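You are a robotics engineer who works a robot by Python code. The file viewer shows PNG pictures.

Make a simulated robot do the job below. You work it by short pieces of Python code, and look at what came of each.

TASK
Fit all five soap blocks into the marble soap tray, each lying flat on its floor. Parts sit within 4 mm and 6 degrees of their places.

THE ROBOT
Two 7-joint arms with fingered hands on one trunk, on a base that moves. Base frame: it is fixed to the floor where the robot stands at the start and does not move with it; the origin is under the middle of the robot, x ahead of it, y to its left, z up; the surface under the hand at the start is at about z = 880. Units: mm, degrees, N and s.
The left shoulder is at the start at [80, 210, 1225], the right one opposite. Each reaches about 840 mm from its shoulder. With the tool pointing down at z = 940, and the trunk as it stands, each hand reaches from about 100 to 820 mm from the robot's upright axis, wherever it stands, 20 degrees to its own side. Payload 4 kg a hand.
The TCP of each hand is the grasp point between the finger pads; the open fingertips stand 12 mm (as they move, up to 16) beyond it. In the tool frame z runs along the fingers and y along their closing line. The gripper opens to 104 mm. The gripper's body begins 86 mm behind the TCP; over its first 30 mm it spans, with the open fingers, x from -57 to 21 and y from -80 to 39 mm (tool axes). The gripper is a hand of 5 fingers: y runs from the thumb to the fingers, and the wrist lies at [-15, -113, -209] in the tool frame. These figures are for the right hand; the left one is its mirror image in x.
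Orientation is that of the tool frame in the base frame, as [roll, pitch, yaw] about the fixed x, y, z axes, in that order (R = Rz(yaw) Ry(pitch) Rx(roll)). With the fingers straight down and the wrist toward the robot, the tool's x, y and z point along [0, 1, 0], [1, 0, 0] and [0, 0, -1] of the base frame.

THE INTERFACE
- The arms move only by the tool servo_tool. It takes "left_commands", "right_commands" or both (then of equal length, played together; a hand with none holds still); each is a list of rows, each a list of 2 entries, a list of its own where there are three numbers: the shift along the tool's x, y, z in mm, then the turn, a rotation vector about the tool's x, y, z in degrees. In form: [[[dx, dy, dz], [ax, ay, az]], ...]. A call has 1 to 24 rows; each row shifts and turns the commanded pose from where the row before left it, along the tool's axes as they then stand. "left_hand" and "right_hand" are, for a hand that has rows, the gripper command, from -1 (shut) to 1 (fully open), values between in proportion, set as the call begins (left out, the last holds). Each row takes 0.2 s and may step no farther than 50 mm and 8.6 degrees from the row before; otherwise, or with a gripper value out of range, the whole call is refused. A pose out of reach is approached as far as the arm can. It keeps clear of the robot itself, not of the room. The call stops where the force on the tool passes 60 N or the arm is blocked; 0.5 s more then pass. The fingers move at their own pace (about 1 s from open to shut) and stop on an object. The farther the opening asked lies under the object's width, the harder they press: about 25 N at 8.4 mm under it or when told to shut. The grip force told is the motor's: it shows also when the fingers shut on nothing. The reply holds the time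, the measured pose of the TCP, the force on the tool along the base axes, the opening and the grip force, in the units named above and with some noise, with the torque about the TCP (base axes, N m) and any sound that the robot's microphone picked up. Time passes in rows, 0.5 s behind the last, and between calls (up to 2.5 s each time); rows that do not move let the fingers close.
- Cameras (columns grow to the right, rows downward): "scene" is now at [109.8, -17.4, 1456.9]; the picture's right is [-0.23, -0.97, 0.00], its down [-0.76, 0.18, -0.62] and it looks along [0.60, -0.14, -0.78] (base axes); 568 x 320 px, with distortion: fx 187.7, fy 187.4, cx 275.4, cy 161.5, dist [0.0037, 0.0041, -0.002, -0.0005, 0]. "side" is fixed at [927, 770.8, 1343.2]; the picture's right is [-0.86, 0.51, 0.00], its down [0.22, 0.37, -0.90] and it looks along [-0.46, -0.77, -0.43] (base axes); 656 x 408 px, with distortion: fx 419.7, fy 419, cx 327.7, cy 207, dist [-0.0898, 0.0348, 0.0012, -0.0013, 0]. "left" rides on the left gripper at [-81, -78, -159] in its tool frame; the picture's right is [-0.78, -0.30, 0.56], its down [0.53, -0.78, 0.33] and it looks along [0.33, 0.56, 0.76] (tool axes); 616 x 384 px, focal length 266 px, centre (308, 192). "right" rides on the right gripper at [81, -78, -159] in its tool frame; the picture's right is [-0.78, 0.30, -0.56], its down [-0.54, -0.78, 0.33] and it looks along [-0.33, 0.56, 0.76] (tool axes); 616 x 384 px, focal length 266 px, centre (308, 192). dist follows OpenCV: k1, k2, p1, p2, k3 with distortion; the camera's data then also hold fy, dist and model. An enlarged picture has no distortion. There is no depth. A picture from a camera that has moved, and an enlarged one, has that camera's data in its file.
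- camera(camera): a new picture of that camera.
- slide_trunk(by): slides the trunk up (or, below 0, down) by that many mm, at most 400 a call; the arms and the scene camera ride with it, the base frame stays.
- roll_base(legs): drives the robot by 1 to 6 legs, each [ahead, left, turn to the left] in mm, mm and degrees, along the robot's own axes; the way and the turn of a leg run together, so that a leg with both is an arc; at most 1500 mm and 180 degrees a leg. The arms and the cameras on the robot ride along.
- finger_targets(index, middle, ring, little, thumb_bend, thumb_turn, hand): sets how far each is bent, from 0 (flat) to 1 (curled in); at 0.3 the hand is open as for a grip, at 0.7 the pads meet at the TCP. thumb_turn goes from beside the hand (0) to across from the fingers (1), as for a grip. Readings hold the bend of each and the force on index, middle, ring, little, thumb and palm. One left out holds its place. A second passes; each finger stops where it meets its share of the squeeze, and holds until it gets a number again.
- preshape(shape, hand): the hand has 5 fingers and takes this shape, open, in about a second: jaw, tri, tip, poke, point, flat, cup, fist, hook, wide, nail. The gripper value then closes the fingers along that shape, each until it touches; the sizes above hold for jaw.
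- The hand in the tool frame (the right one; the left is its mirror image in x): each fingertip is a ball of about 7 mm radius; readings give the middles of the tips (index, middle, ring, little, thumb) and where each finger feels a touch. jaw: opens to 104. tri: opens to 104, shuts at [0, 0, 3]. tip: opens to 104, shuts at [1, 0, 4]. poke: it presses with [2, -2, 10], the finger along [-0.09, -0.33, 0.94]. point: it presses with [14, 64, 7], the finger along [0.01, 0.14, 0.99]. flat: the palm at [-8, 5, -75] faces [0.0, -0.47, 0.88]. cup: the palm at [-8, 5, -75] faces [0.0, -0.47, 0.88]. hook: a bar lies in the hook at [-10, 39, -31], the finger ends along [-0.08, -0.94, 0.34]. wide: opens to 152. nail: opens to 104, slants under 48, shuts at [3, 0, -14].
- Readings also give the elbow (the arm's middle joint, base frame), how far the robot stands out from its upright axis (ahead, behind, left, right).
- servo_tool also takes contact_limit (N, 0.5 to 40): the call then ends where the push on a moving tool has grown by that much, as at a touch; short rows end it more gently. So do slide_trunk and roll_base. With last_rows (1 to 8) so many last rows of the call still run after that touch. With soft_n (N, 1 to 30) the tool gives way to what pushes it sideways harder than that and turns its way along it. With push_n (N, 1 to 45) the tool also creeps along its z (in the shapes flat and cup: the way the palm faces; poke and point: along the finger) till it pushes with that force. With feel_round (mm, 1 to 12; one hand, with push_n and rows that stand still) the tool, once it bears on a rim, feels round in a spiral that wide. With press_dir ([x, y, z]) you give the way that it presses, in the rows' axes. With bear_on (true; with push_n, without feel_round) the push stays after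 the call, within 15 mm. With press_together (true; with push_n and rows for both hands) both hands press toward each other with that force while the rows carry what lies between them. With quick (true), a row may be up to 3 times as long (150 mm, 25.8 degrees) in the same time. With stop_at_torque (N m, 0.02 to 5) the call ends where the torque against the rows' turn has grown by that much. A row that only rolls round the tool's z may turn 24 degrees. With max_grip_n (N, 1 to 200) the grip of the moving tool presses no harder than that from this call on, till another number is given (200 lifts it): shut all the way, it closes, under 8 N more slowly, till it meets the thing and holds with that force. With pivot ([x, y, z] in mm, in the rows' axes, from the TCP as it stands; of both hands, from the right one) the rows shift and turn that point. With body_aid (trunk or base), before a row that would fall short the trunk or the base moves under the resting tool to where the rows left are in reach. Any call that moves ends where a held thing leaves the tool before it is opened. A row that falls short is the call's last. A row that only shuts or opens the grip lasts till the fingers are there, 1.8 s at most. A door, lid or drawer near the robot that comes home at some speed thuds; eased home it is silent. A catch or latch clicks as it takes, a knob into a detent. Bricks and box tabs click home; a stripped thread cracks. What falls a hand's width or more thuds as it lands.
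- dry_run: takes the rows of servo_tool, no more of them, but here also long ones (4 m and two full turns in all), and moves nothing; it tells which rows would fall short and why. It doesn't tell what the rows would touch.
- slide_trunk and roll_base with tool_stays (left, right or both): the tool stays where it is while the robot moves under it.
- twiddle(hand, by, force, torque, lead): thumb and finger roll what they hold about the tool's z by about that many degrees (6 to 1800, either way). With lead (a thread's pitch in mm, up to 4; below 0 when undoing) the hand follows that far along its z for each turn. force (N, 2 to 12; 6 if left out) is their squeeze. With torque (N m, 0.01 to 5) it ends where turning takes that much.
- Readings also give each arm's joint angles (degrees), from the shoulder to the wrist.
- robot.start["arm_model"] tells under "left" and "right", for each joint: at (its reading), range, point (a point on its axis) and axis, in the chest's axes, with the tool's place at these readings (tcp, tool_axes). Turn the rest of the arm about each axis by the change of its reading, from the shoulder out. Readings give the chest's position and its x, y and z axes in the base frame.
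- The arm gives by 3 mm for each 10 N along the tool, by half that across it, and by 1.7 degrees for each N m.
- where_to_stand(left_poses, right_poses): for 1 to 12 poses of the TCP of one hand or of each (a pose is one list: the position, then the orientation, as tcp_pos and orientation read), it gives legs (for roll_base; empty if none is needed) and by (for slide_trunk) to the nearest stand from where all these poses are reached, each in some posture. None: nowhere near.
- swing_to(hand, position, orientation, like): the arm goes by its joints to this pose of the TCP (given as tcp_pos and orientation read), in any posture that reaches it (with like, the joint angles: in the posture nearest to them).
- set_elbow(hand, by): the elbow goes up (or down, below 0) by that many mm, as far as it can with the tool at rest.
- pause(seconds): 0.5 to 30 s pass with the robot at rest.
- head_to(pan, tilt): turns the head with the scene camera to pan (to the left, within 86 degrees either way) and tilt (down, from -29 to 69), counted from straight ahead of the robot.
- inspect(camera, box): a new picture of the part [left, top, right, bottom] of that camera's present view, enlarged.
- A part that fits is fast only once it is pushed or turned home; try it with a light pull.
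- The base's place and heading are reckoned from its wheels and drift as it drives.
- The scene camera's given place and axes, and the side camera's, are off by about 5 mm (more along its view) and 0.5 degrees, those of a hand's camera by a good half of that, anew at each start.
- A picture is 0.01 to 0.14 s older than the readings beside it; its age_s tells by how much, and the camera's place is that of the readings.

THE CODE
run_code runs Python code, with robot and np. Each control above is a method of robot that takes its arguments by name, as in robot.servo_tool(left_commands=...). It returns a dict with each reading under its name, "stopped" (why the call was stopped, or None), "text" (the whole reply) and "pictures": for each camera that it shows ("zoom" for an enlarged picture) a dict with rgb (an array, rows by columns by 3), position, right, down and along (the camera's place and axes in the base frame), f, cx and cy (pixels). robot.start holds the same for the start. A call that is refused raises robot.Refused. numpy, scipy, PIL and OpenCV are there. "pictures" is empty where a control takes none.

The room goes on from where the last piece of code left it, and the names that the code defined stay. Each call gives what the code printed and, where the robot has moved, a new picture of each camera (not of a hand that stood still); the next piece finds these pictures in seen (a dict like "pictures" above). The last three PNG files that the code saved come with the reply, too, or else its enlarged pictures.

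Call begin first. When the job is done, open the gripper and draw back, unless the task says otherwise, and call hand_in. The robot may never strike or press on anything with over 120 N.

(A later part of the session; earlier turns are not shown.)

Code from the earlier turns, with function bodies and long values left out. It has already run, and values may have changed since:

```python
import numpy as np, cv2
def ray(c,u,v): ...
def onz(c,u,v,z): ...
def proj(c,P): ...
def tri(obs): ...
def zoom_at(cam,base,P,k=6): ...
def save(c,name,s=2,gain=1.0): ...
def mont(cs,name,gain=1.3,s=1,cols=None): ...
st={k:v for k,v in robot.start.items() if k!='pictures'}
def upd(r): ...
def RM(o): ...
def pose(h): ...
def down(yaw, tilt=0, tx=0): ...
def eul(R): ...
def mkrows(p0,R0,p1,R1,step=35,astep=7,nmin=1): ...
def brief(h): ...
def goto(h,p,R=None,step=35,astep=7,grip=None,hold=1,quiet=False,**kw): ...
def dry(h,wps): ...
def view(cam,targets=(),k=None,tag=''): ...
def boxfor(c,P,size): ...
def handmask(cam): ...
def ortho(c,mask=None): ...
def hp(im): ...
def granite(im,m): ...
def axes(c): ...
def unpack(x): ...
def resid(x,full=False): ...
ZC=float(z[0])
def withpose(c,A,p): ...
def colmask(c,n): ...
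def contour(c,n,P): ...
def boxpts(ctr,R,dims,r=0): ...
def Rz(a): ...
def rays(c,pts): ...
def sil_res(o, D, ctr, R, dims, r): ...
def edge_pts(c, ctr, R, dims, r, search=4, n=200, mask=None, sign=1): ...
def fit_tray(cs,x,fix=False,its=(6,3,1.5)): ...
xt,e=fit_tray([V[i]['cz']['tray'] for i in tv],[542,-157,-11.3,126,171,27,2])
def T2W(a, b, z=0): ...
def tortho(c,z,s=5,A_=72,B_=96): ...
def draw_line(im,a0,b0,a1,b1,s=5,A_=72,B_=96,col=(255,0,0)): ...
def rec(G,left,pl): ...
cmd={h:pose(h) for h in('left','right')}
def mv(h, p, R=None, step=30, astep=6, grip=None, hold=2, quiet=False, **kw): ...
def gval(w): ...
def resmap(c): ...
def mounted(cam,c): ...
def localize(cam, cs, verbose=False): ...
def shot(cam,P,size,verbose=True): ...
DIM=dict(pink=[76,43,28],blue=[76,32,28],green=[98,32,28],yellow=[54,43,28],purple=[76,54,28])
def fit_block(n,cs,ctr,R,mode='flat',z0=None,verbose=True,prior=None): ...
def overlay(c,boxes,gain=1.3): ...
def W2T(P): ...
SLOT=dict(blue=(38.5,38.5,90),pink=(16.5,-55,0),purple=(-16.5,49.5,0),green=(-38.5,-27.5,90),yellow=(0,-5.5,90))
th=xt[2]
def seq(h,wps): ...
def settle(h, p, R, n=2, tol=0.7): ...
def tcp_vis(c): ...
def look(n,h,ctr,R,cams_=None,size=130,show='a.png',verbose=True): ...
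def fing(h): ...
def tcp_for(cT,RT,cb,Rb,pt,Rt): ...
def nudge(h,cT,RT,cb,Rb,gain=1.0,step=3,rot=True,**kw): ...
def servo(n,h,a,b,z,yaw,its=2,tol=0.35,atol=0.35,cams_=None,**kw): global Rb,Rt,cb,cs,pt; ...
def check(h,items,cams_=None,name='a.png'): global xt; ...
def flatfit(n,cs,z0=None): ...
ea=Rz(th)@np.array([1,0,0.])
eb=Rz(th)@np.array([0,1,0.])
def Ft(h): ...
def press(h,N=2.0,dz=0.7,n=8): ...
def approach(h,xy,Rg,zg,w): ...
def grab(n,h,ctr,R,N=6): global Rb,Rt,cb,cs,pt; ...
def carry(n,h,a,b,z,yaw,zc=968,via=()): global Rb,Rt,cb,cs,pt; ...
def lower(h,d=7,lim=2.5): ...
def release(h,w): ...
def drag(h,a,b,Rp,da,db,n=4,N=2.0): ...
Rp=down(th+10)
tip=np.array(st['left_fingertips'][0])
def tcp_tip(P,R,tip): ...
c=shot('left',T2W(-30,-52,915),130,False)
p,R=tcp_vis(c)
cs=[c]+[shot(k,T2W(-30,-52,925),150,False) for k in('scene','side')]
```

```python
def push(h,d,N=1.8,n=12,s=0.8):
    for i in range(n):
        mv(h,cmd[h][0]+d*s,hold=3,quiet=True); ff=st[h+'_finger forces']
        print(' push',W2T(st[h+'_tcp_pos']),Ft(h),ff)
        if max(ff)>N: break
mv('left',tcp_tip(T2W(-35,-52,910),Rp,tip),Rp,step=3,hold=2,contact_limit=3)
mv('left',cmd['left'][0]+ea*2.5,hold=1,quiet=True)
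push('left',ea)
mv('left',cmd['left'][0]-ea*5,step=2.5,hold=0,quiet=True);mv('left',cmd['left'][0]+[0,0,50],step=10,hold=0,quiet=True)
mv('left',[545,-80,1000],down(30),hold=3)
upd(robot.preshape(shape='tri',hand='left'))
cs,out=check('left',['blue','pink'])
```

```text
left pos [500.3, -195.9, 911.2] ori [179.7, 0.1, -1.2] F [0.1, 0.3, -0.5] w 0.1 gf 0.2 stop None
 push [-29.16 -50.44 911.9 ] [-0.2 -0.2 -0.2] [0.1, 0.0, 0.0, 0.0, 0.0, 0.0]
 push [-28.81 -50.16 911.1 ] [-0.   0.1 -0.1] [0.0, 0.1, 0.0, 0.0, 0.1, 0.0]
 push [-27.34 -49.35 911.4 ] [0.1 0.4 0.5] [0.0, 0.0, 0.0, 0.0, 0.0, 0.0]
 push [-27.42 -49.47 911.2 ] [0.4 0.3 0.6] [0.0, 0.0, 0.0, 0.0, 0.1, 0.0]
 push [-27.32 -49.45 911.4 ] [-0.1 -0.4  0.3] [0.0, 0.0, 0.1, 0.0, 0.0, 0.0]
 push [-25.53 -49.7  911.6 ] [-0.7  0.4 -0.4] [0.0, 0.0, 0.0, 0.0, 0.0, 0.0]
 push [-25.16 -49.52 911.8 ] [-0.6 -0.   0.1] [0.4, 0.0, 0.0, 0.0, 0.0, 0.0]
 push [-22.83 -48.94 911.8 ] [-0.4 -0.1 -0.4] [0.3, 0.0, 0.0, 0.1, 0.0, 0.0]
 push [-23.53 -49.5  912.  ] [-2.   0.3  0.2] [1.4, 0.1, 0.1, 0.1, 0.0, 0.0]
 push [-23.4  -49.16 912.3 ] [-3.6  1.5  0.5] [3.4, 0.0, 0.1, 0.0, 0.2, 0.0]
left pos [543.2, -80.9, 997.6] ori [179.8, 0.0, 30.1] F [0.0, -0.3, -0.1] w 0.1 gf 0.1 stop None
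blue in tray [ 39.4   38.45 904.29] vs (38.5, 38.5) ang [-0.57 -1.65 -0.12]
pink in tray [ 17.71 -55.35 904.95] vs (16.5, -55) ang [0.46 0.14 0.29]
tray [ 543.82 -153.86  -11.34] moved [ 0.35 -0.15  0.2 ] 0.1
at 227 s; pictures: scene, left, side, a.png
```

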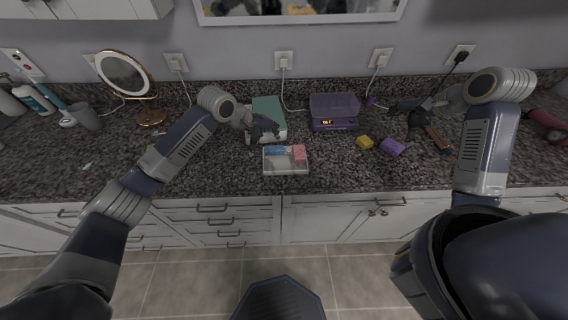

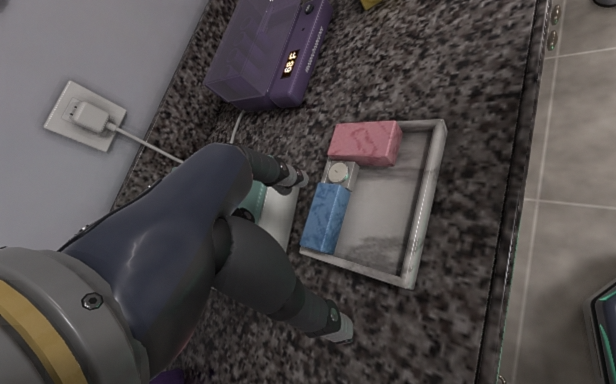

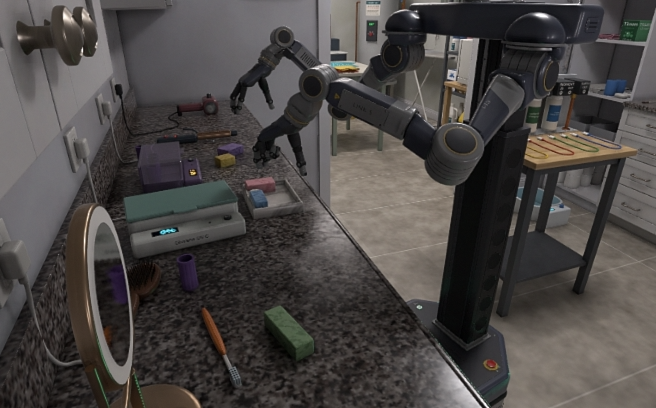

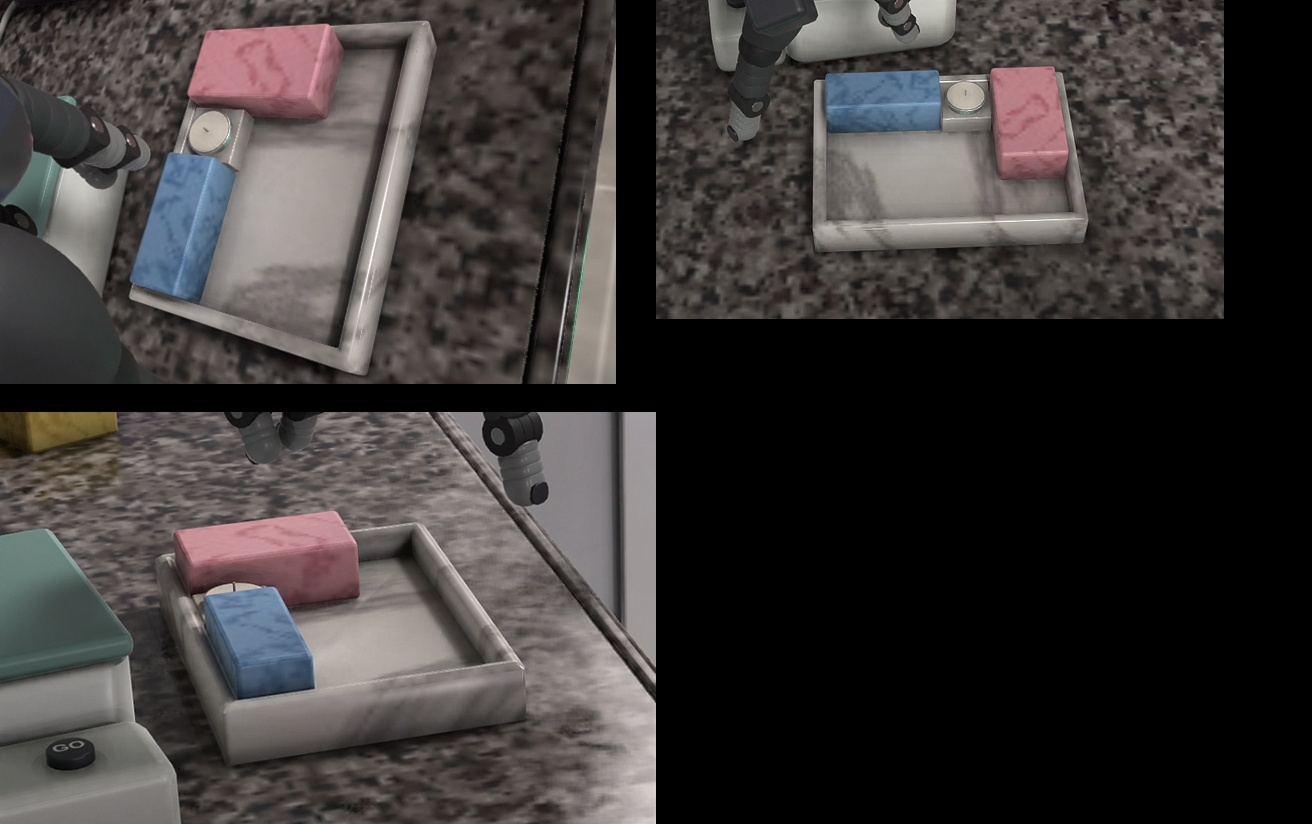

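```python
xt[:3]=[543.75,-153.9,-11.37]
def setframe():
    global th,ea,eb
    th=xt[2];ea=Rz(th)@np.array([1,0,0.]);eb=Rz(th)@np.array([0,1,0.])
setframe()
mv('left',[560,250,1020],down(70),hold=1)
upd(robot.preshape(shape='tri',hand='right'))
cmd['right']=pose('right')
seq('right',[([504,-590,990],down(60)),([504,-590,990],down(26.5)),([504,-590,904],down(26.5)),([504,-590,968],down(26.5)),([500,-400,968],down(90)),(T2W(-16.5,49.5,968),down(180+th)),(T2W(-16.5,49.5,917),down(180+th))])
```

```text
left pos [557.9, 250.4, 1016.5] ori [179.9, 0.1, 70.3] F [0.1, 0.7, 0.4] w 98.4 gf 0.1 stop None
right every row is in reach
at 231 s; pictures: scene, left, side
```

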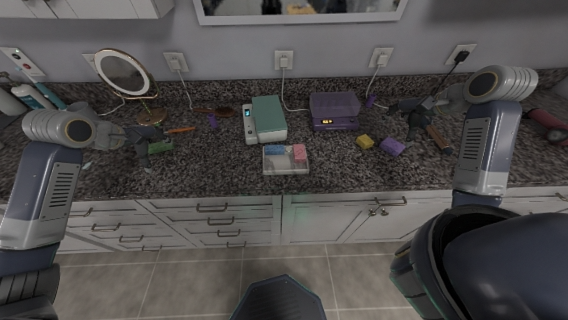

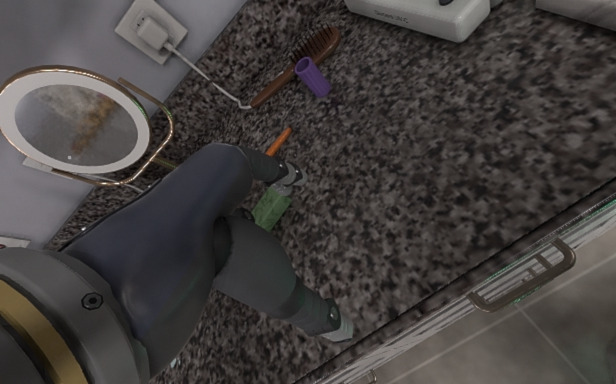

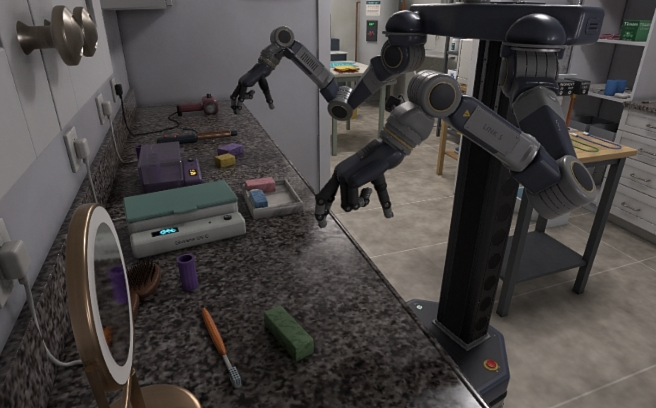

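```python
mv('right',[500,-585,1000],down(26.5),hold=2,grip=gval(72))
print(st['right_joint angles'],st['right_elbow'],st['right_fingertips'])
cs=[shot(c,[503.7,-590.3,893],130,True) for c in('right','scene','side')]
c_,R_=fit_block('purple',cs,[503.7,-590.3,893],Rz(26.5),z0=ZC)
approach('right',c_[:2],down(eul(R_)[2],-1.5),903.5,72)
grab('purple','right',c_,R_,7)
```

```text
right pos [500.6, -585.4, 1000.4] ori [-179.7, 0.1, 26.9] F [-0.4, 0.2, 0.1] w 70.9 gf 0.1 stop None
[61.0, 57.3, -39.0, 75.1, 11.7, -92.0, 39.2] [186.1, -430.4, 1050.2] [[8.4, 43.6, 3.7], [-8.9, 42.5, 3.9], [-25.1, -7.3, -55.5], [-35.7, -7.8, -62.2], [-0.7, -43.4, 2.5]]
right 200 corr [ 0.89 -0.5  -0.06  0.15  0.05  0.02] res 0.1
scene 348 corr [ 0.39  0.37 -0.01  0.01  0.04 -0.02] res 0.05
side 168 corr [-0.42 -0.52  0.16  0.01 -0.01 -0.  ] res 0.06
purple ctr [ 503.31 -589.9   893.05] rpy [ 0.    0.   26.71] [('right', 135, 176, -0.07), ('scene', 71, 85, -0.35), ('side', 44, 99, -0.26)]
off [-1.29  1.26  1.86] [0.16 0.16 0.17]
tcp [ 503.29 -590.36  904.73] [178.71   0.11  26.84]
tcp [ 502.68 -589.42  903.99] [178.7    0.11  26.86]
  ff [3.6, 3.3, 0.0, 0.0, 6.8, 0.0] touch [[9.1, 26.1, 3.8], [-9.4, 27.4, 4.2], None, None, [0.6, -27.0, 2.9]] w 49.1
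right pos [503.6, -591.0, 909.6] ori [178.6, 0.1, 26.8] F [-0.8, 1.6, 0.0] w 48.8 gf 7.3 stop None
  ff [3.6, 3.1, 0.0, 0.0, 6.8, 0.0] touch [[9.4, 26.1, 3.9], [-8.8, 26.0, 4.5], None, None, [-0.4, -26.2, 2.8]] w 48.8
purple ctr [ 502.08 -587.71  899.88] rpy [ 0.73 -0.82 27.04] [('right', 82, 178, -0.05), ('scene', 31, 50, -0.09), ('side', 39, 128, -0.02)]
 tcp [ 502.38 -589.2   910.88] [178.72   0.06  26.87] cmd [ 503.32 -589.53  911.52] [178.5    0.    26.71]
 in hand [ 0.42 -1.71 10.97] [-178.      0.89   -0.14]  in tray [  44.67 -433.51  899.88] yaw 38.41
at 244 s; pictures: scene, right, side, a.png
```

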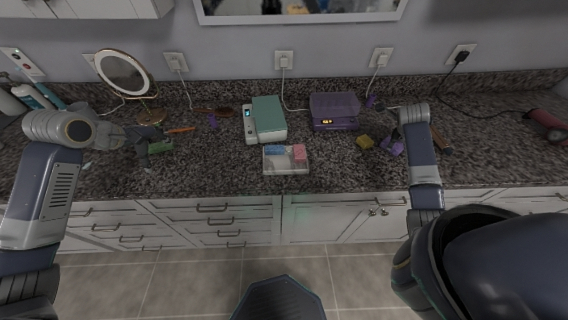

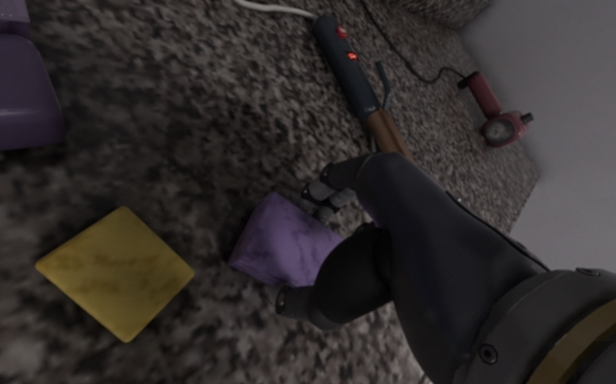

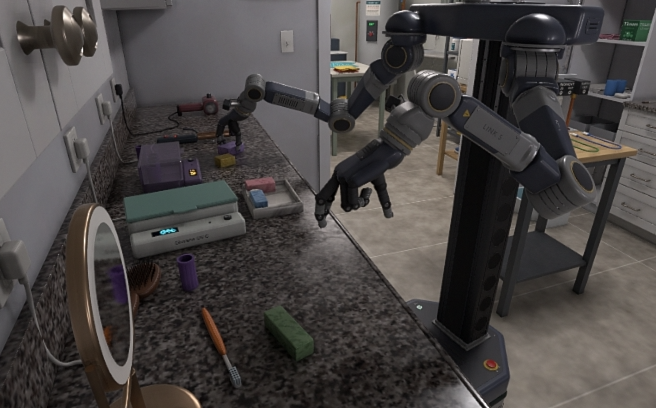

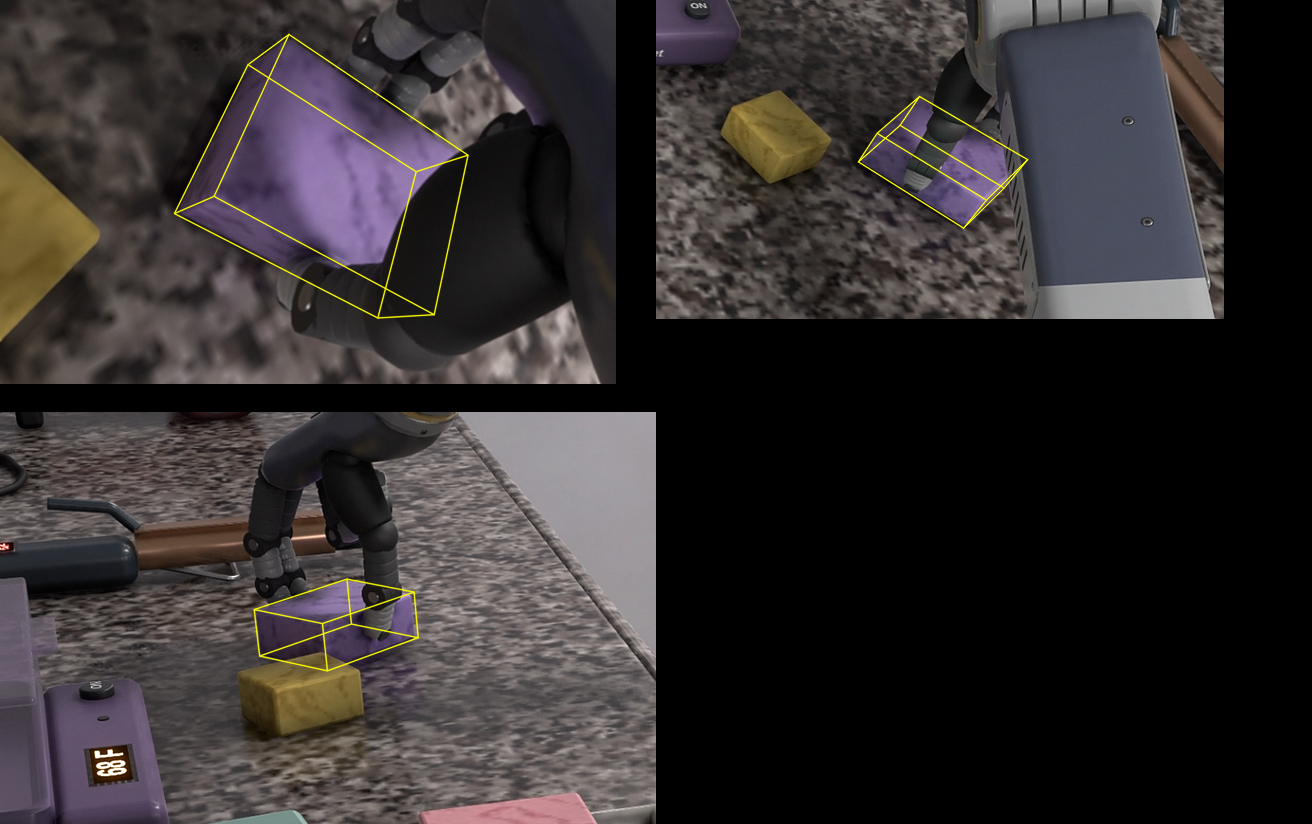

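```python
r=carry('purple','right',-17,49,948,180,zc=972,via=[([500,-400,972],down(90,-1.5))])
print(st['right_joint angles'],st['right_elbow'])
if not r['stopped']:
    r=servo('purple','right',-16.5,49,940,180,its=2,gain=0.8)
mont(cs,'b.png',cols=2)
```

```text
to [ 537.25 -101.26  959.03] [177.99   0.88 168.46]
right pos [538.7, -101.7, 956.5] ori [177.8, 1.2, 168.5] F [0.0, -0.2, -1.3] w 48.7 gf 7.3 stop None
  ff [3.3, 3.3, 0.0, 0.0, 6.5, 0.1] touch [[7.8, 26.1, 4.2], [-8.9, 26.4, 4.3], None, None, [0.5, -26.0, 2.7]] w 48.7
purple ctr [ 538.78 -102.    945.87] rpy [ -0.91   1.49 167.99] [('right', 88, 154, -0.17), ('scene', 74, 103, -0.24), ('side', 87, 177, -0.02)]
 tcp [ 539.52 -100.47  956.94] [177.73   1.29 168.46] cmd [ 537.25 -101.26  959.03] [177.99   0.88 168.46]
 in hand [ 0.67 -2.08 10.98] [-178.62   -0.23    0.46]  in tray [-15.1   49.9  945.87] yaw 179.36
[32.1, 56.0, -54.1, 76.6, 75.6, -84.2, -50.2] [276.0, -353.1, 1046.0]
block [-16.87  49.16 940.17] ang [-0.01 -0.36 -0.17] inhand [ 0.78 -2.12 11.  ] F [-0.6, 0.1, -1.3] ff [3.3, 3.2, 0.0, 0.0, 6.6, 0.0]
block [-16.15  48.57 940.18] ang [-0.05  0.24 -0.21] inhand [ 0.76 -2.19 10.76] F [-0.2, -0.9, -1.1] ff [3.3, 3.3, 0.0, 0.0, 6.5, 0.0]
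at 263 s; pictures: scene, right, side, a.png, b.png
```

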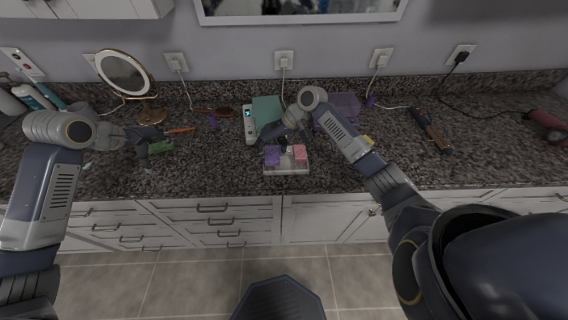

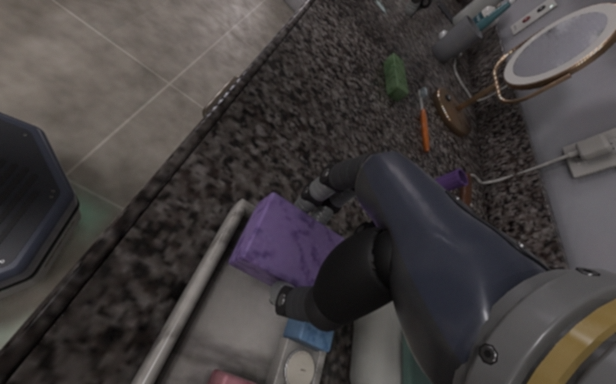

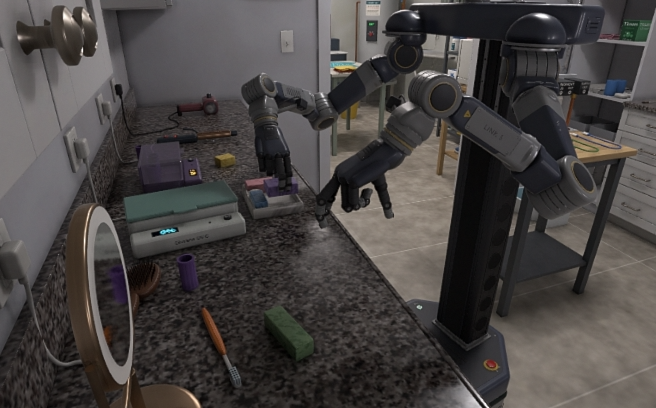

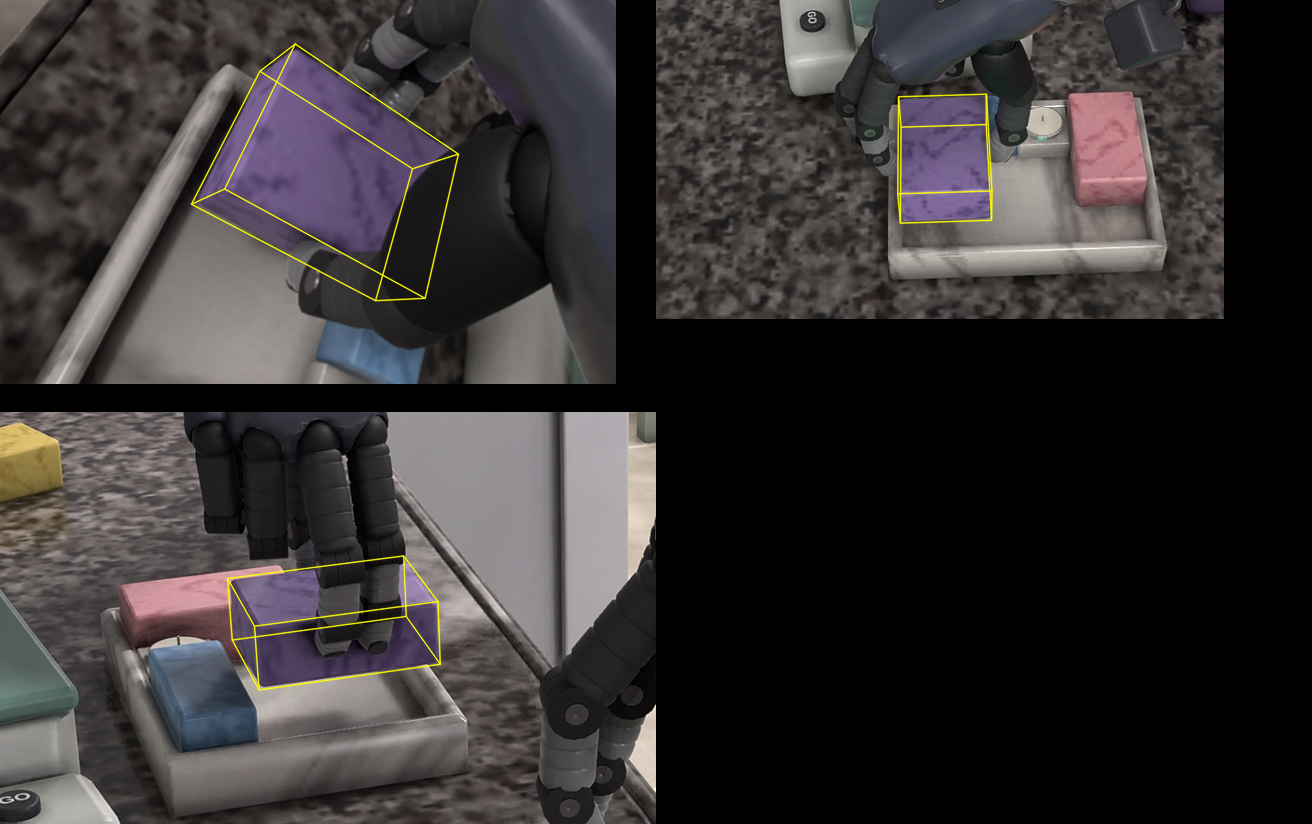

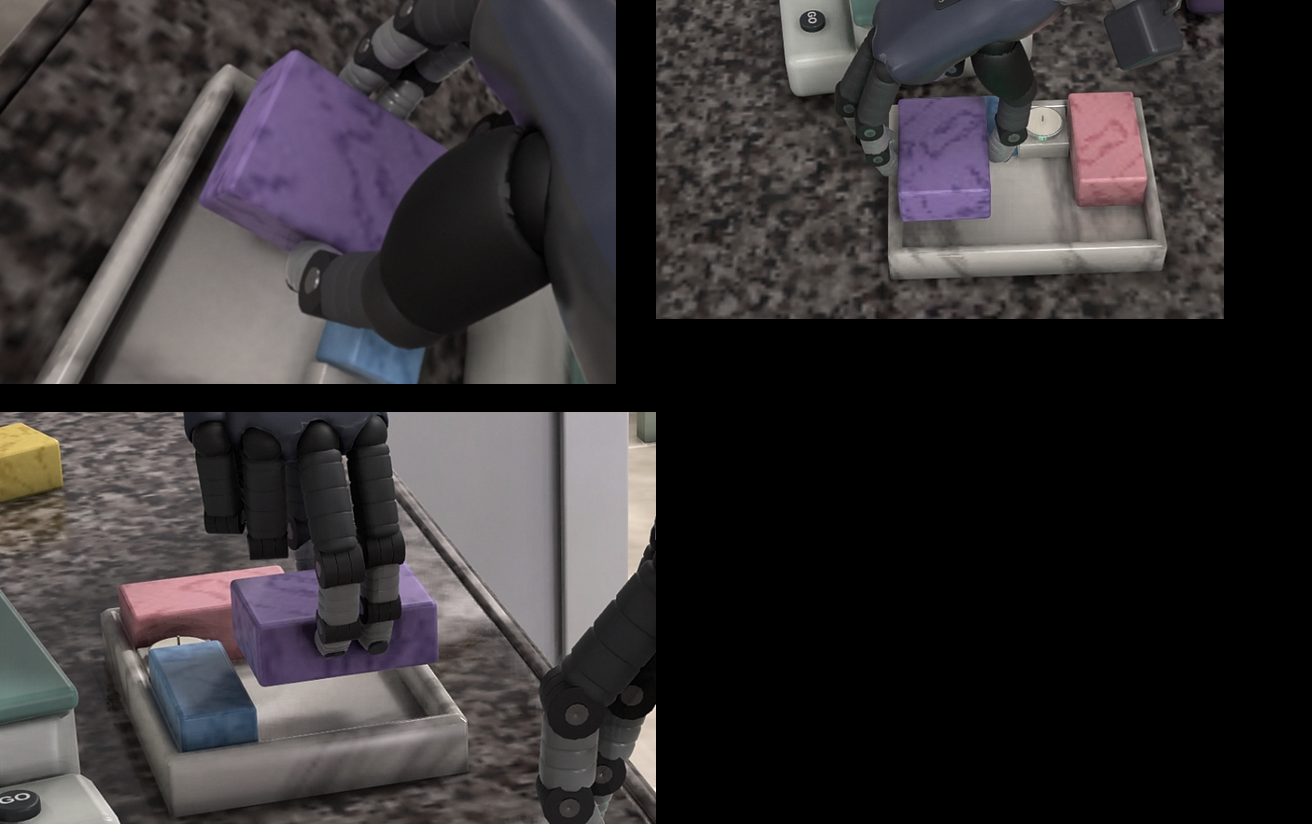

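```python
for zz,aa in ((935,-16.8),(930,-16.8),(926,-16.2),(922.5,-16),(919.5,-16),(916,-16),(912,-16)):
    r=servo('purple','right',aa,49.2,zz,180,its=1,contact_limit=2.5,gain=0.55,step=1.5)
    if r['stopped']: break
mont(cs,'b.png',cols=2)
```

```text
block [-17.32  49.02 935.03] ang [0.41 1.44 0.18] inhand [ 0.88 -2.05 11.03] F [0.3, -0.2, -1.0] ff [3.4, 3.2, 0.0, 0.0, 6.5, 0.0]
block [-17.48  49.31 929.28] ang [0.32 0.57 0.12] inhand [ 0.9  -2.07 11.  ] F [0.6, 0.3, -0.7] ff [3.4, 3.3, 0.1, 0.0, 6.5, 0.0]
block [-16.13  49.12 925.88] ang [0.23 0.18 0.15] inhand [ 0.85 -2.01 11.03] F [-0.1, 0.4, -0.8] ff [3.3, 3.3, 0.0, 0.0, 6.5, 0.0]
block [-15.84  49.42 922.3 ] ang [0.29 0.15 0.18] inhand [ 0.88 -2.06 10.97] F [0.4, -0.7, -1.0] ff [3.4, 3.1, 0.0, 0.0, 6.6, 0.1]
block [-16.78  49.12 918.93] ang [-0.    0.36 -0.97] inhand [ 1.43 -1.95 11.04] F [-0.2, 0.7, -1.5] ff [3.6, 3.0, 0.0, 0.0, 6.4, 0.0]
block [-15.9   49.54 916.55] ang [ 0.25 -0.06  0.16] inhand [ 0.98 -2.13 10.84] F [0.2, -1.2, -1.2] ff [3.1, 3.0, 0.0, 0.0, 6.8, 0.1]
block [-15.37  48.97 912.57] ang [-0.5  -0.82  0.26] inhand [ 0.59 -1.85 11.23] F [-0.1, 0.3, -1.4] ff [3.2, 3.5, 0.1, 0.0, 6.7, 0.1]
at 274 s; pictures: scene, right, side, a.png, b.png
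```

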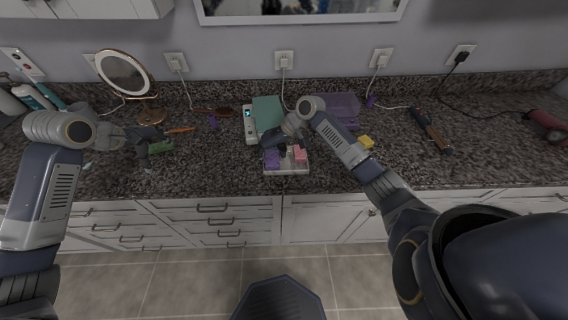

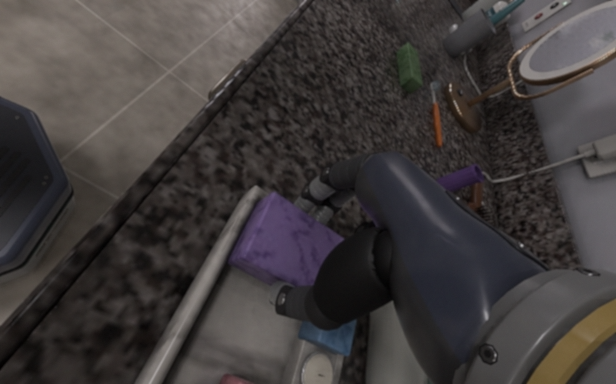

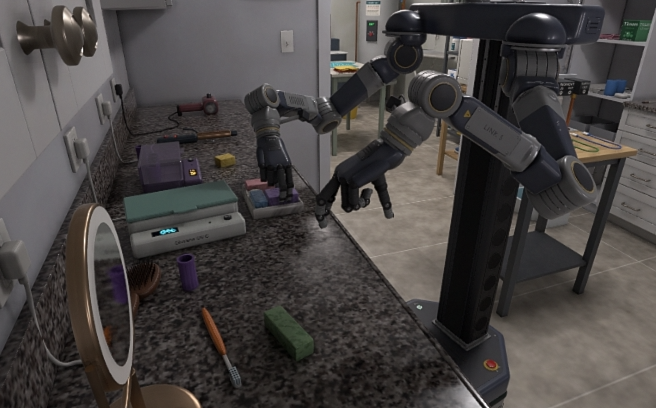

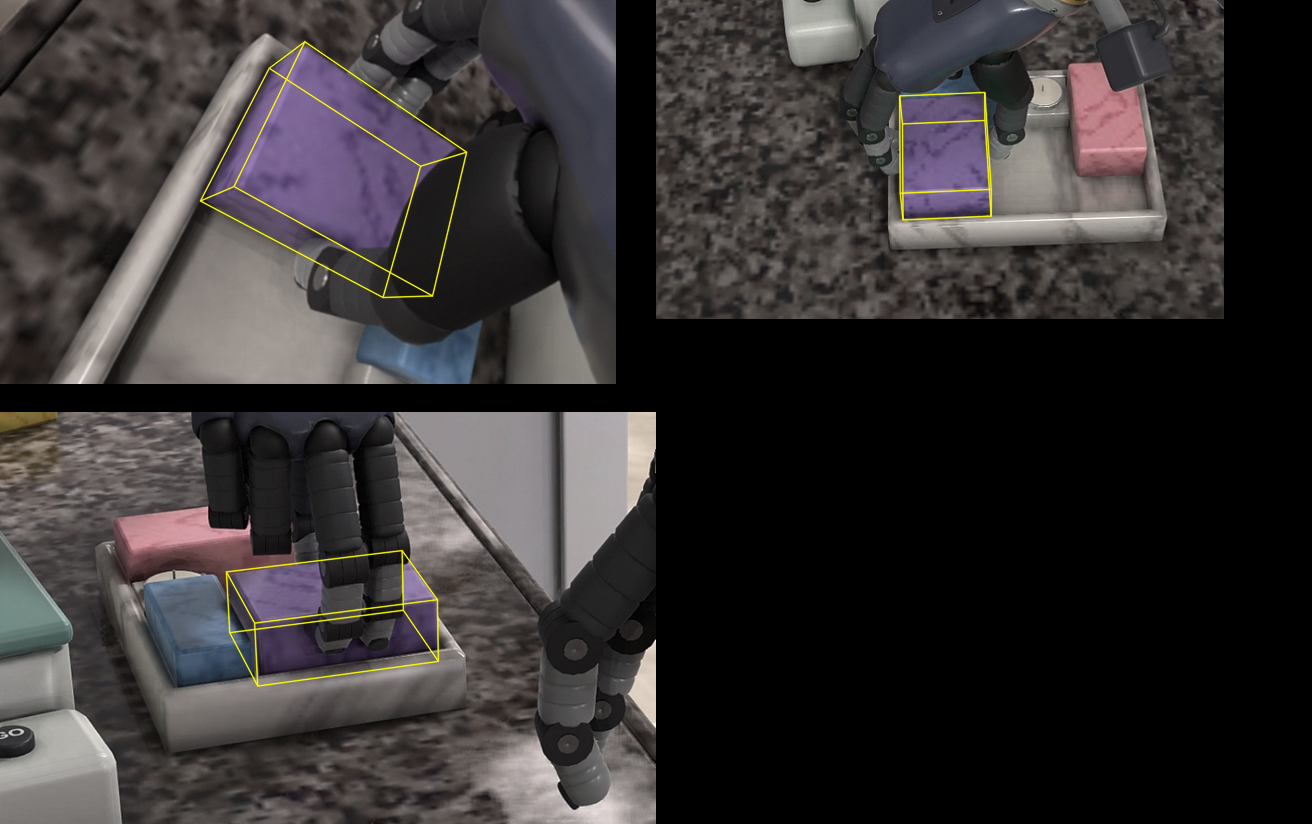

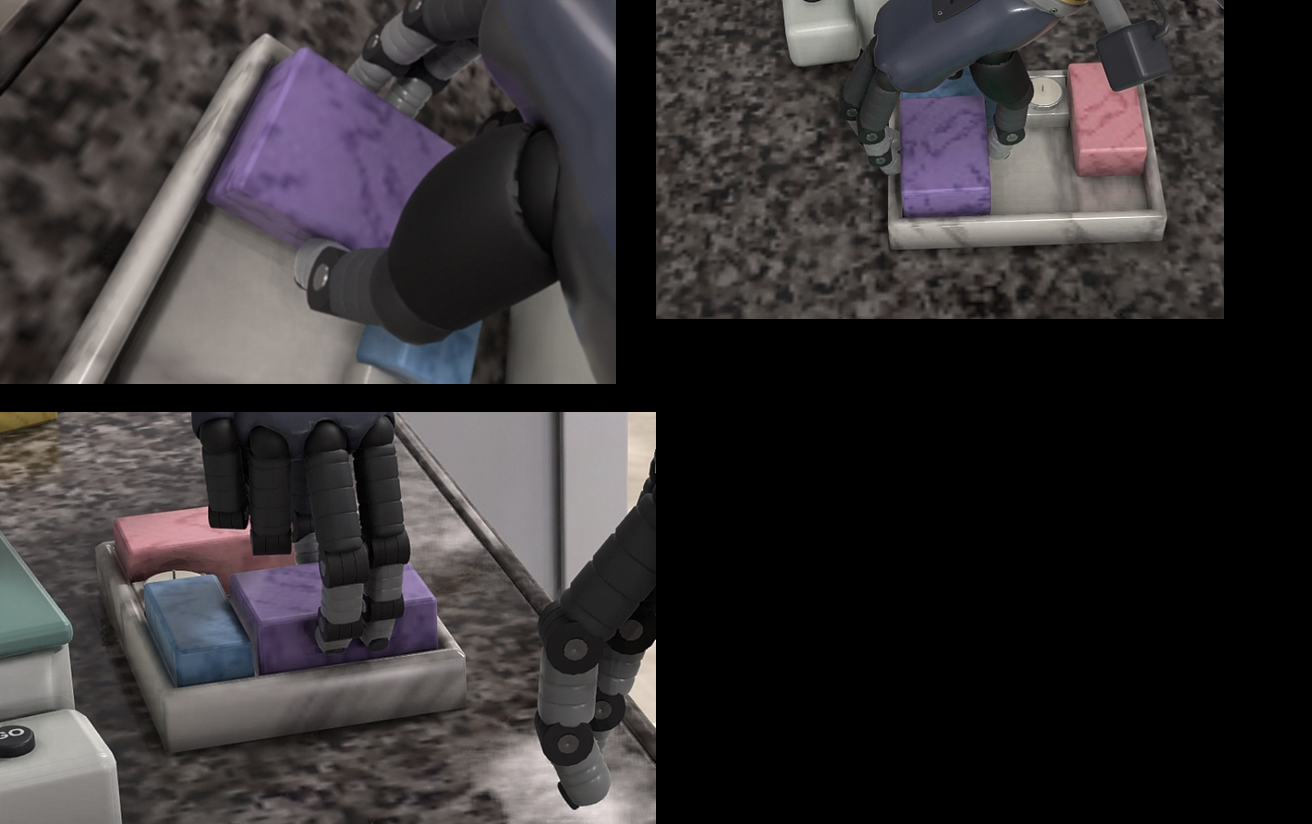

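```python
mv('right',cmd['right'][0]-ea*0.4,hold=0,quiet=True)
lower('right',8)
p,R=cmd['right']
mv('right',p+[0,0,0.5],grip=gval(62),hold=5,quiet=True); fing('right')
mv('right',p+[0,0,2.5],hold=2,quiet=True)
push('right',eb,N=1.3,n=10,s=0.8)
mv('right',cmd['right'][0]-eb*4,step=2,hold=1,quiet=True)
mv('right',cmd['right'][0]+[0,0,30],step=4,hold=0,contact_limit=4)
mv('right',[545,-190,1010],down(130),hold=3)
SLOT['purple']=(-16.5,49.5,0)
cs,out=check('right',['blue','pink','purple'])
```

```text
right pos [538.2, -102.4, 917.5] ori [179.7, 1.1, 169.5] F [0.0, -0.2, 0.0] w 48.5 gf 7.2 stop stopped in row 8 (right hand): the force on the tool changed by as much as was asked; the commanded pose now lies on the row's line, as far along as the tool got
  ff [3.8, 3.4, 0.0, 0.0, 6.5, 0.0] touch [[9.0, 27.1, 4.6], [-9.3, 25.4, 4.9], None, None, [-0.1, -26.7, 2.7]] w 48.5
tcp [-15.27  50.92 918.1 ]
  ff [0.0, 0.0, 0.0, 0.0, 0.0, 0.1] touch [[9.0, 27.1, 4.6], [-9.3, 25.4, 4.9], None, None, [-0.1, -26.7, 2.7]] w 62.0
 push [-14.14  50.3  920.7 ] [0.2 0.1 0.4] [0.0, 0.0, 0.0, 0.0, 0.0, 0.0]
 push [-14.85  51.28 919.5 ] [-0.2  0.3 -0.7] [0.1, 0.0, 0.0, 0.0, 0.1, 0.0]
 push [-14.85  51.79 919.9 ] [ 0.1 -0.1  0.9] [0.1, 0.0, 0.1, 0.1, 0.1, 0.0]
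 push [-14.71  52.63 921.1 ] [ 0.  -0.1  0.6] [0.0, 0.1, 0.0, 0.0, 0.2, 0.0]
 push [-14.62  53.16 921.3 ] [-0.3 -0.7 -0.5] [0.1, 0.2, 0.0, 0.0, 0.4, 0.0]
 push [-15.11  54.08 919.7 ] [-0.3 -1.  -0.7] [0.0, 0.1, 0.0, 0.0, 0.5, 0.0]
 push [-15.09  54.49 920.1 ] [-0.5 -0.8  0.7] [0.0, 0.1, 0.1, 0.0, 0.5, 0.0]
 push [-15.72  55.59 921.2 ] [-0.7 -1.5  0. ] [0.0, 0.1, 0.0, 0.1, 1.4, 0.0]
right pos [539.5, -98.9, 949.9] ori [179.6, 1.3, 169.6] F [0.5, -0.5, 0.3] w 60.9 gf 0.1 stop None
right pos [545.9, -188.9, 1009.8] ori [179.7, 0.0, 130.1] F [-0.1, 0.3, 0.2] w 60.9 gf 0.0 stop None
blue in tray [ 39.12  38.63 904.72] vs (38.5, 38.5) ang [-0.16  0.19  0.11]
pink in tray [ 17.26 -55.73 904.92] vs (16.5, -55) ang [ 0.72  0.3  -0.17]
purple in tray [-16.35  49.66 904.26] vs (-16.5, 49.5) ang [-1.03  0.11 -0.16]
tray [ 544.08 -154.17  -11.33] moved [ 0.33 -0.27  0.04] 0.19
at 293 s; pictures: scene, right, side, a.png
```

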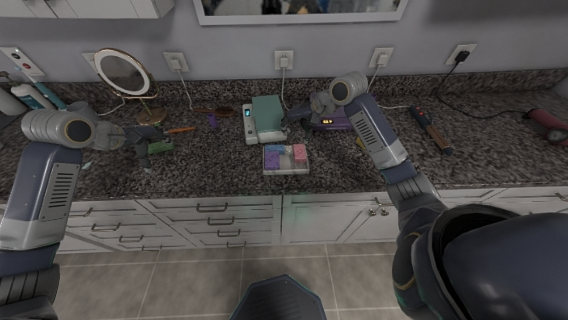

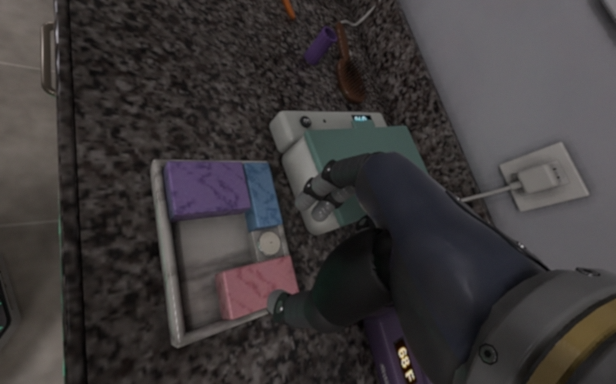

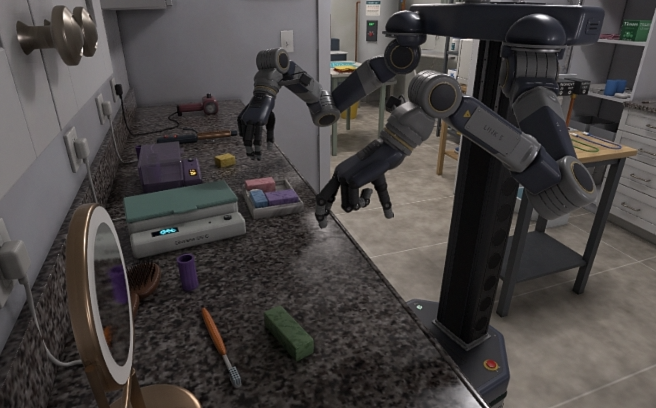

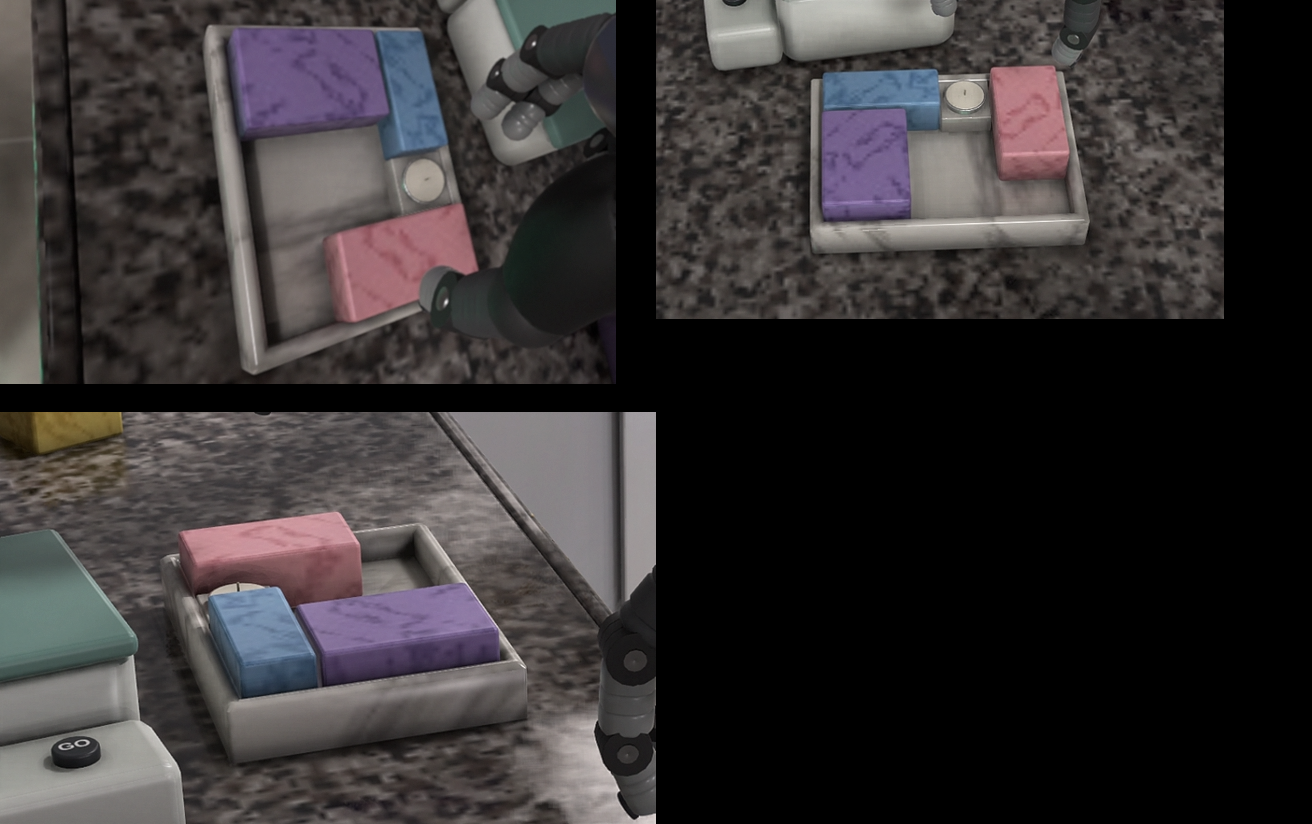

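```python
mv('right',[500,-450,1020],down(100),hold=1)
mv('left',[690,330,1000],down(90),grip=gval(52),hold=3)
cs=[shot(c,[726.6,321.6,893],150,True) for c in('left','scene','side')]
c_,R_=fit_block('green',cs,[726.6,321.6,893],Rz(94.8),z0=ZC)
mont([overlay(c,[(c_,R_,DIM['green'])]) for c in cs],'b.png',1,cols=2)
approach('left',(c_+R_@[13,0,0])[:2],down(eul(R_)[2],-1.5),903.5,52)
grab('green','left',c_,R_,7)
```

```text
right pos [501.1, -449.4, 1020.0] ori [180.0, 0.0, 100.3] F [0.6, 0.2, -0.5] w 60.9 gf 0.1 stop None
left pos [686.9, 331.8, 998.2] ori [179.8, 0.0, 90.5] F [0.2, 0.3, 0.7] w 51.8 gf 0.0 stop None
left 192 corr [-0.6  -0.29  0.56  0.03 -0.04 -0.01] res 0.04
scene 373 corr [-0.17  0.17  0.03  0.02  0.01  0.01] res 0.06
side 325 corr [-0.1   0.34  0.62  0.04 -0.01 -0.  ] res 0.05
green ctr [727.24 321.86 893.05] rpy [ 0.    0.   94.54] [('left', 112, 153, -0.2), ('scene', 98, 101, -0.23), ('side', 48, 268, -0.06)]
off [-2.84  0.81 -1.59] [ 0.03 -0.13  0.24]
tcp [726.29 333.44 905.68] [178.35   0.01  94.77]
tcp [725.91 334.57 903.89] [178.37   0.02  94.78]
  ff [2.8, 3.7, 0.1, 0.0, 6.5, 0.1] touch [[-9.1, 15.0, 3.9], [8.0, 14.7, 3.6], None, None, [-0.6, -16.9, 3.4]] w 28.1
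left pos [725.9, 335.2, 909.5] ori [178.4, 0.1, 94.8] F [-0.2, -0.5, -0.9] w 28.0 gf 6.7 stop None
  ff [2.6, 3.8, 0.0, 0.0, 6.2, 0.0] touch [[-8.7, 15.2, 4.5], [7.8, 14.6, 3.7], None, None, [-0.6, -16.9, 3.0]] w 28.0
green ctr [724.89 322.28 898.61] rpy [-0.61 -1.39 95.78] [('left', 108, 174, -0.06), ('scene', 63, 80, -0.28), ('side', 45, 120, -0.07)]
 tcp [725.32 335.3  910.27] [178.36  -0.02  94.79] cmd [726.14 335.91 910.76] [178.5    0.    94.54]
 in hand [-12.95  -1.84  11.6 ] [-178.96    1.4    -0.95]  in tray [ 83.71 502.54 898.61] yaw 107.15
at 309 s; pictures: scene, right, left, side, b.png, a.png
```

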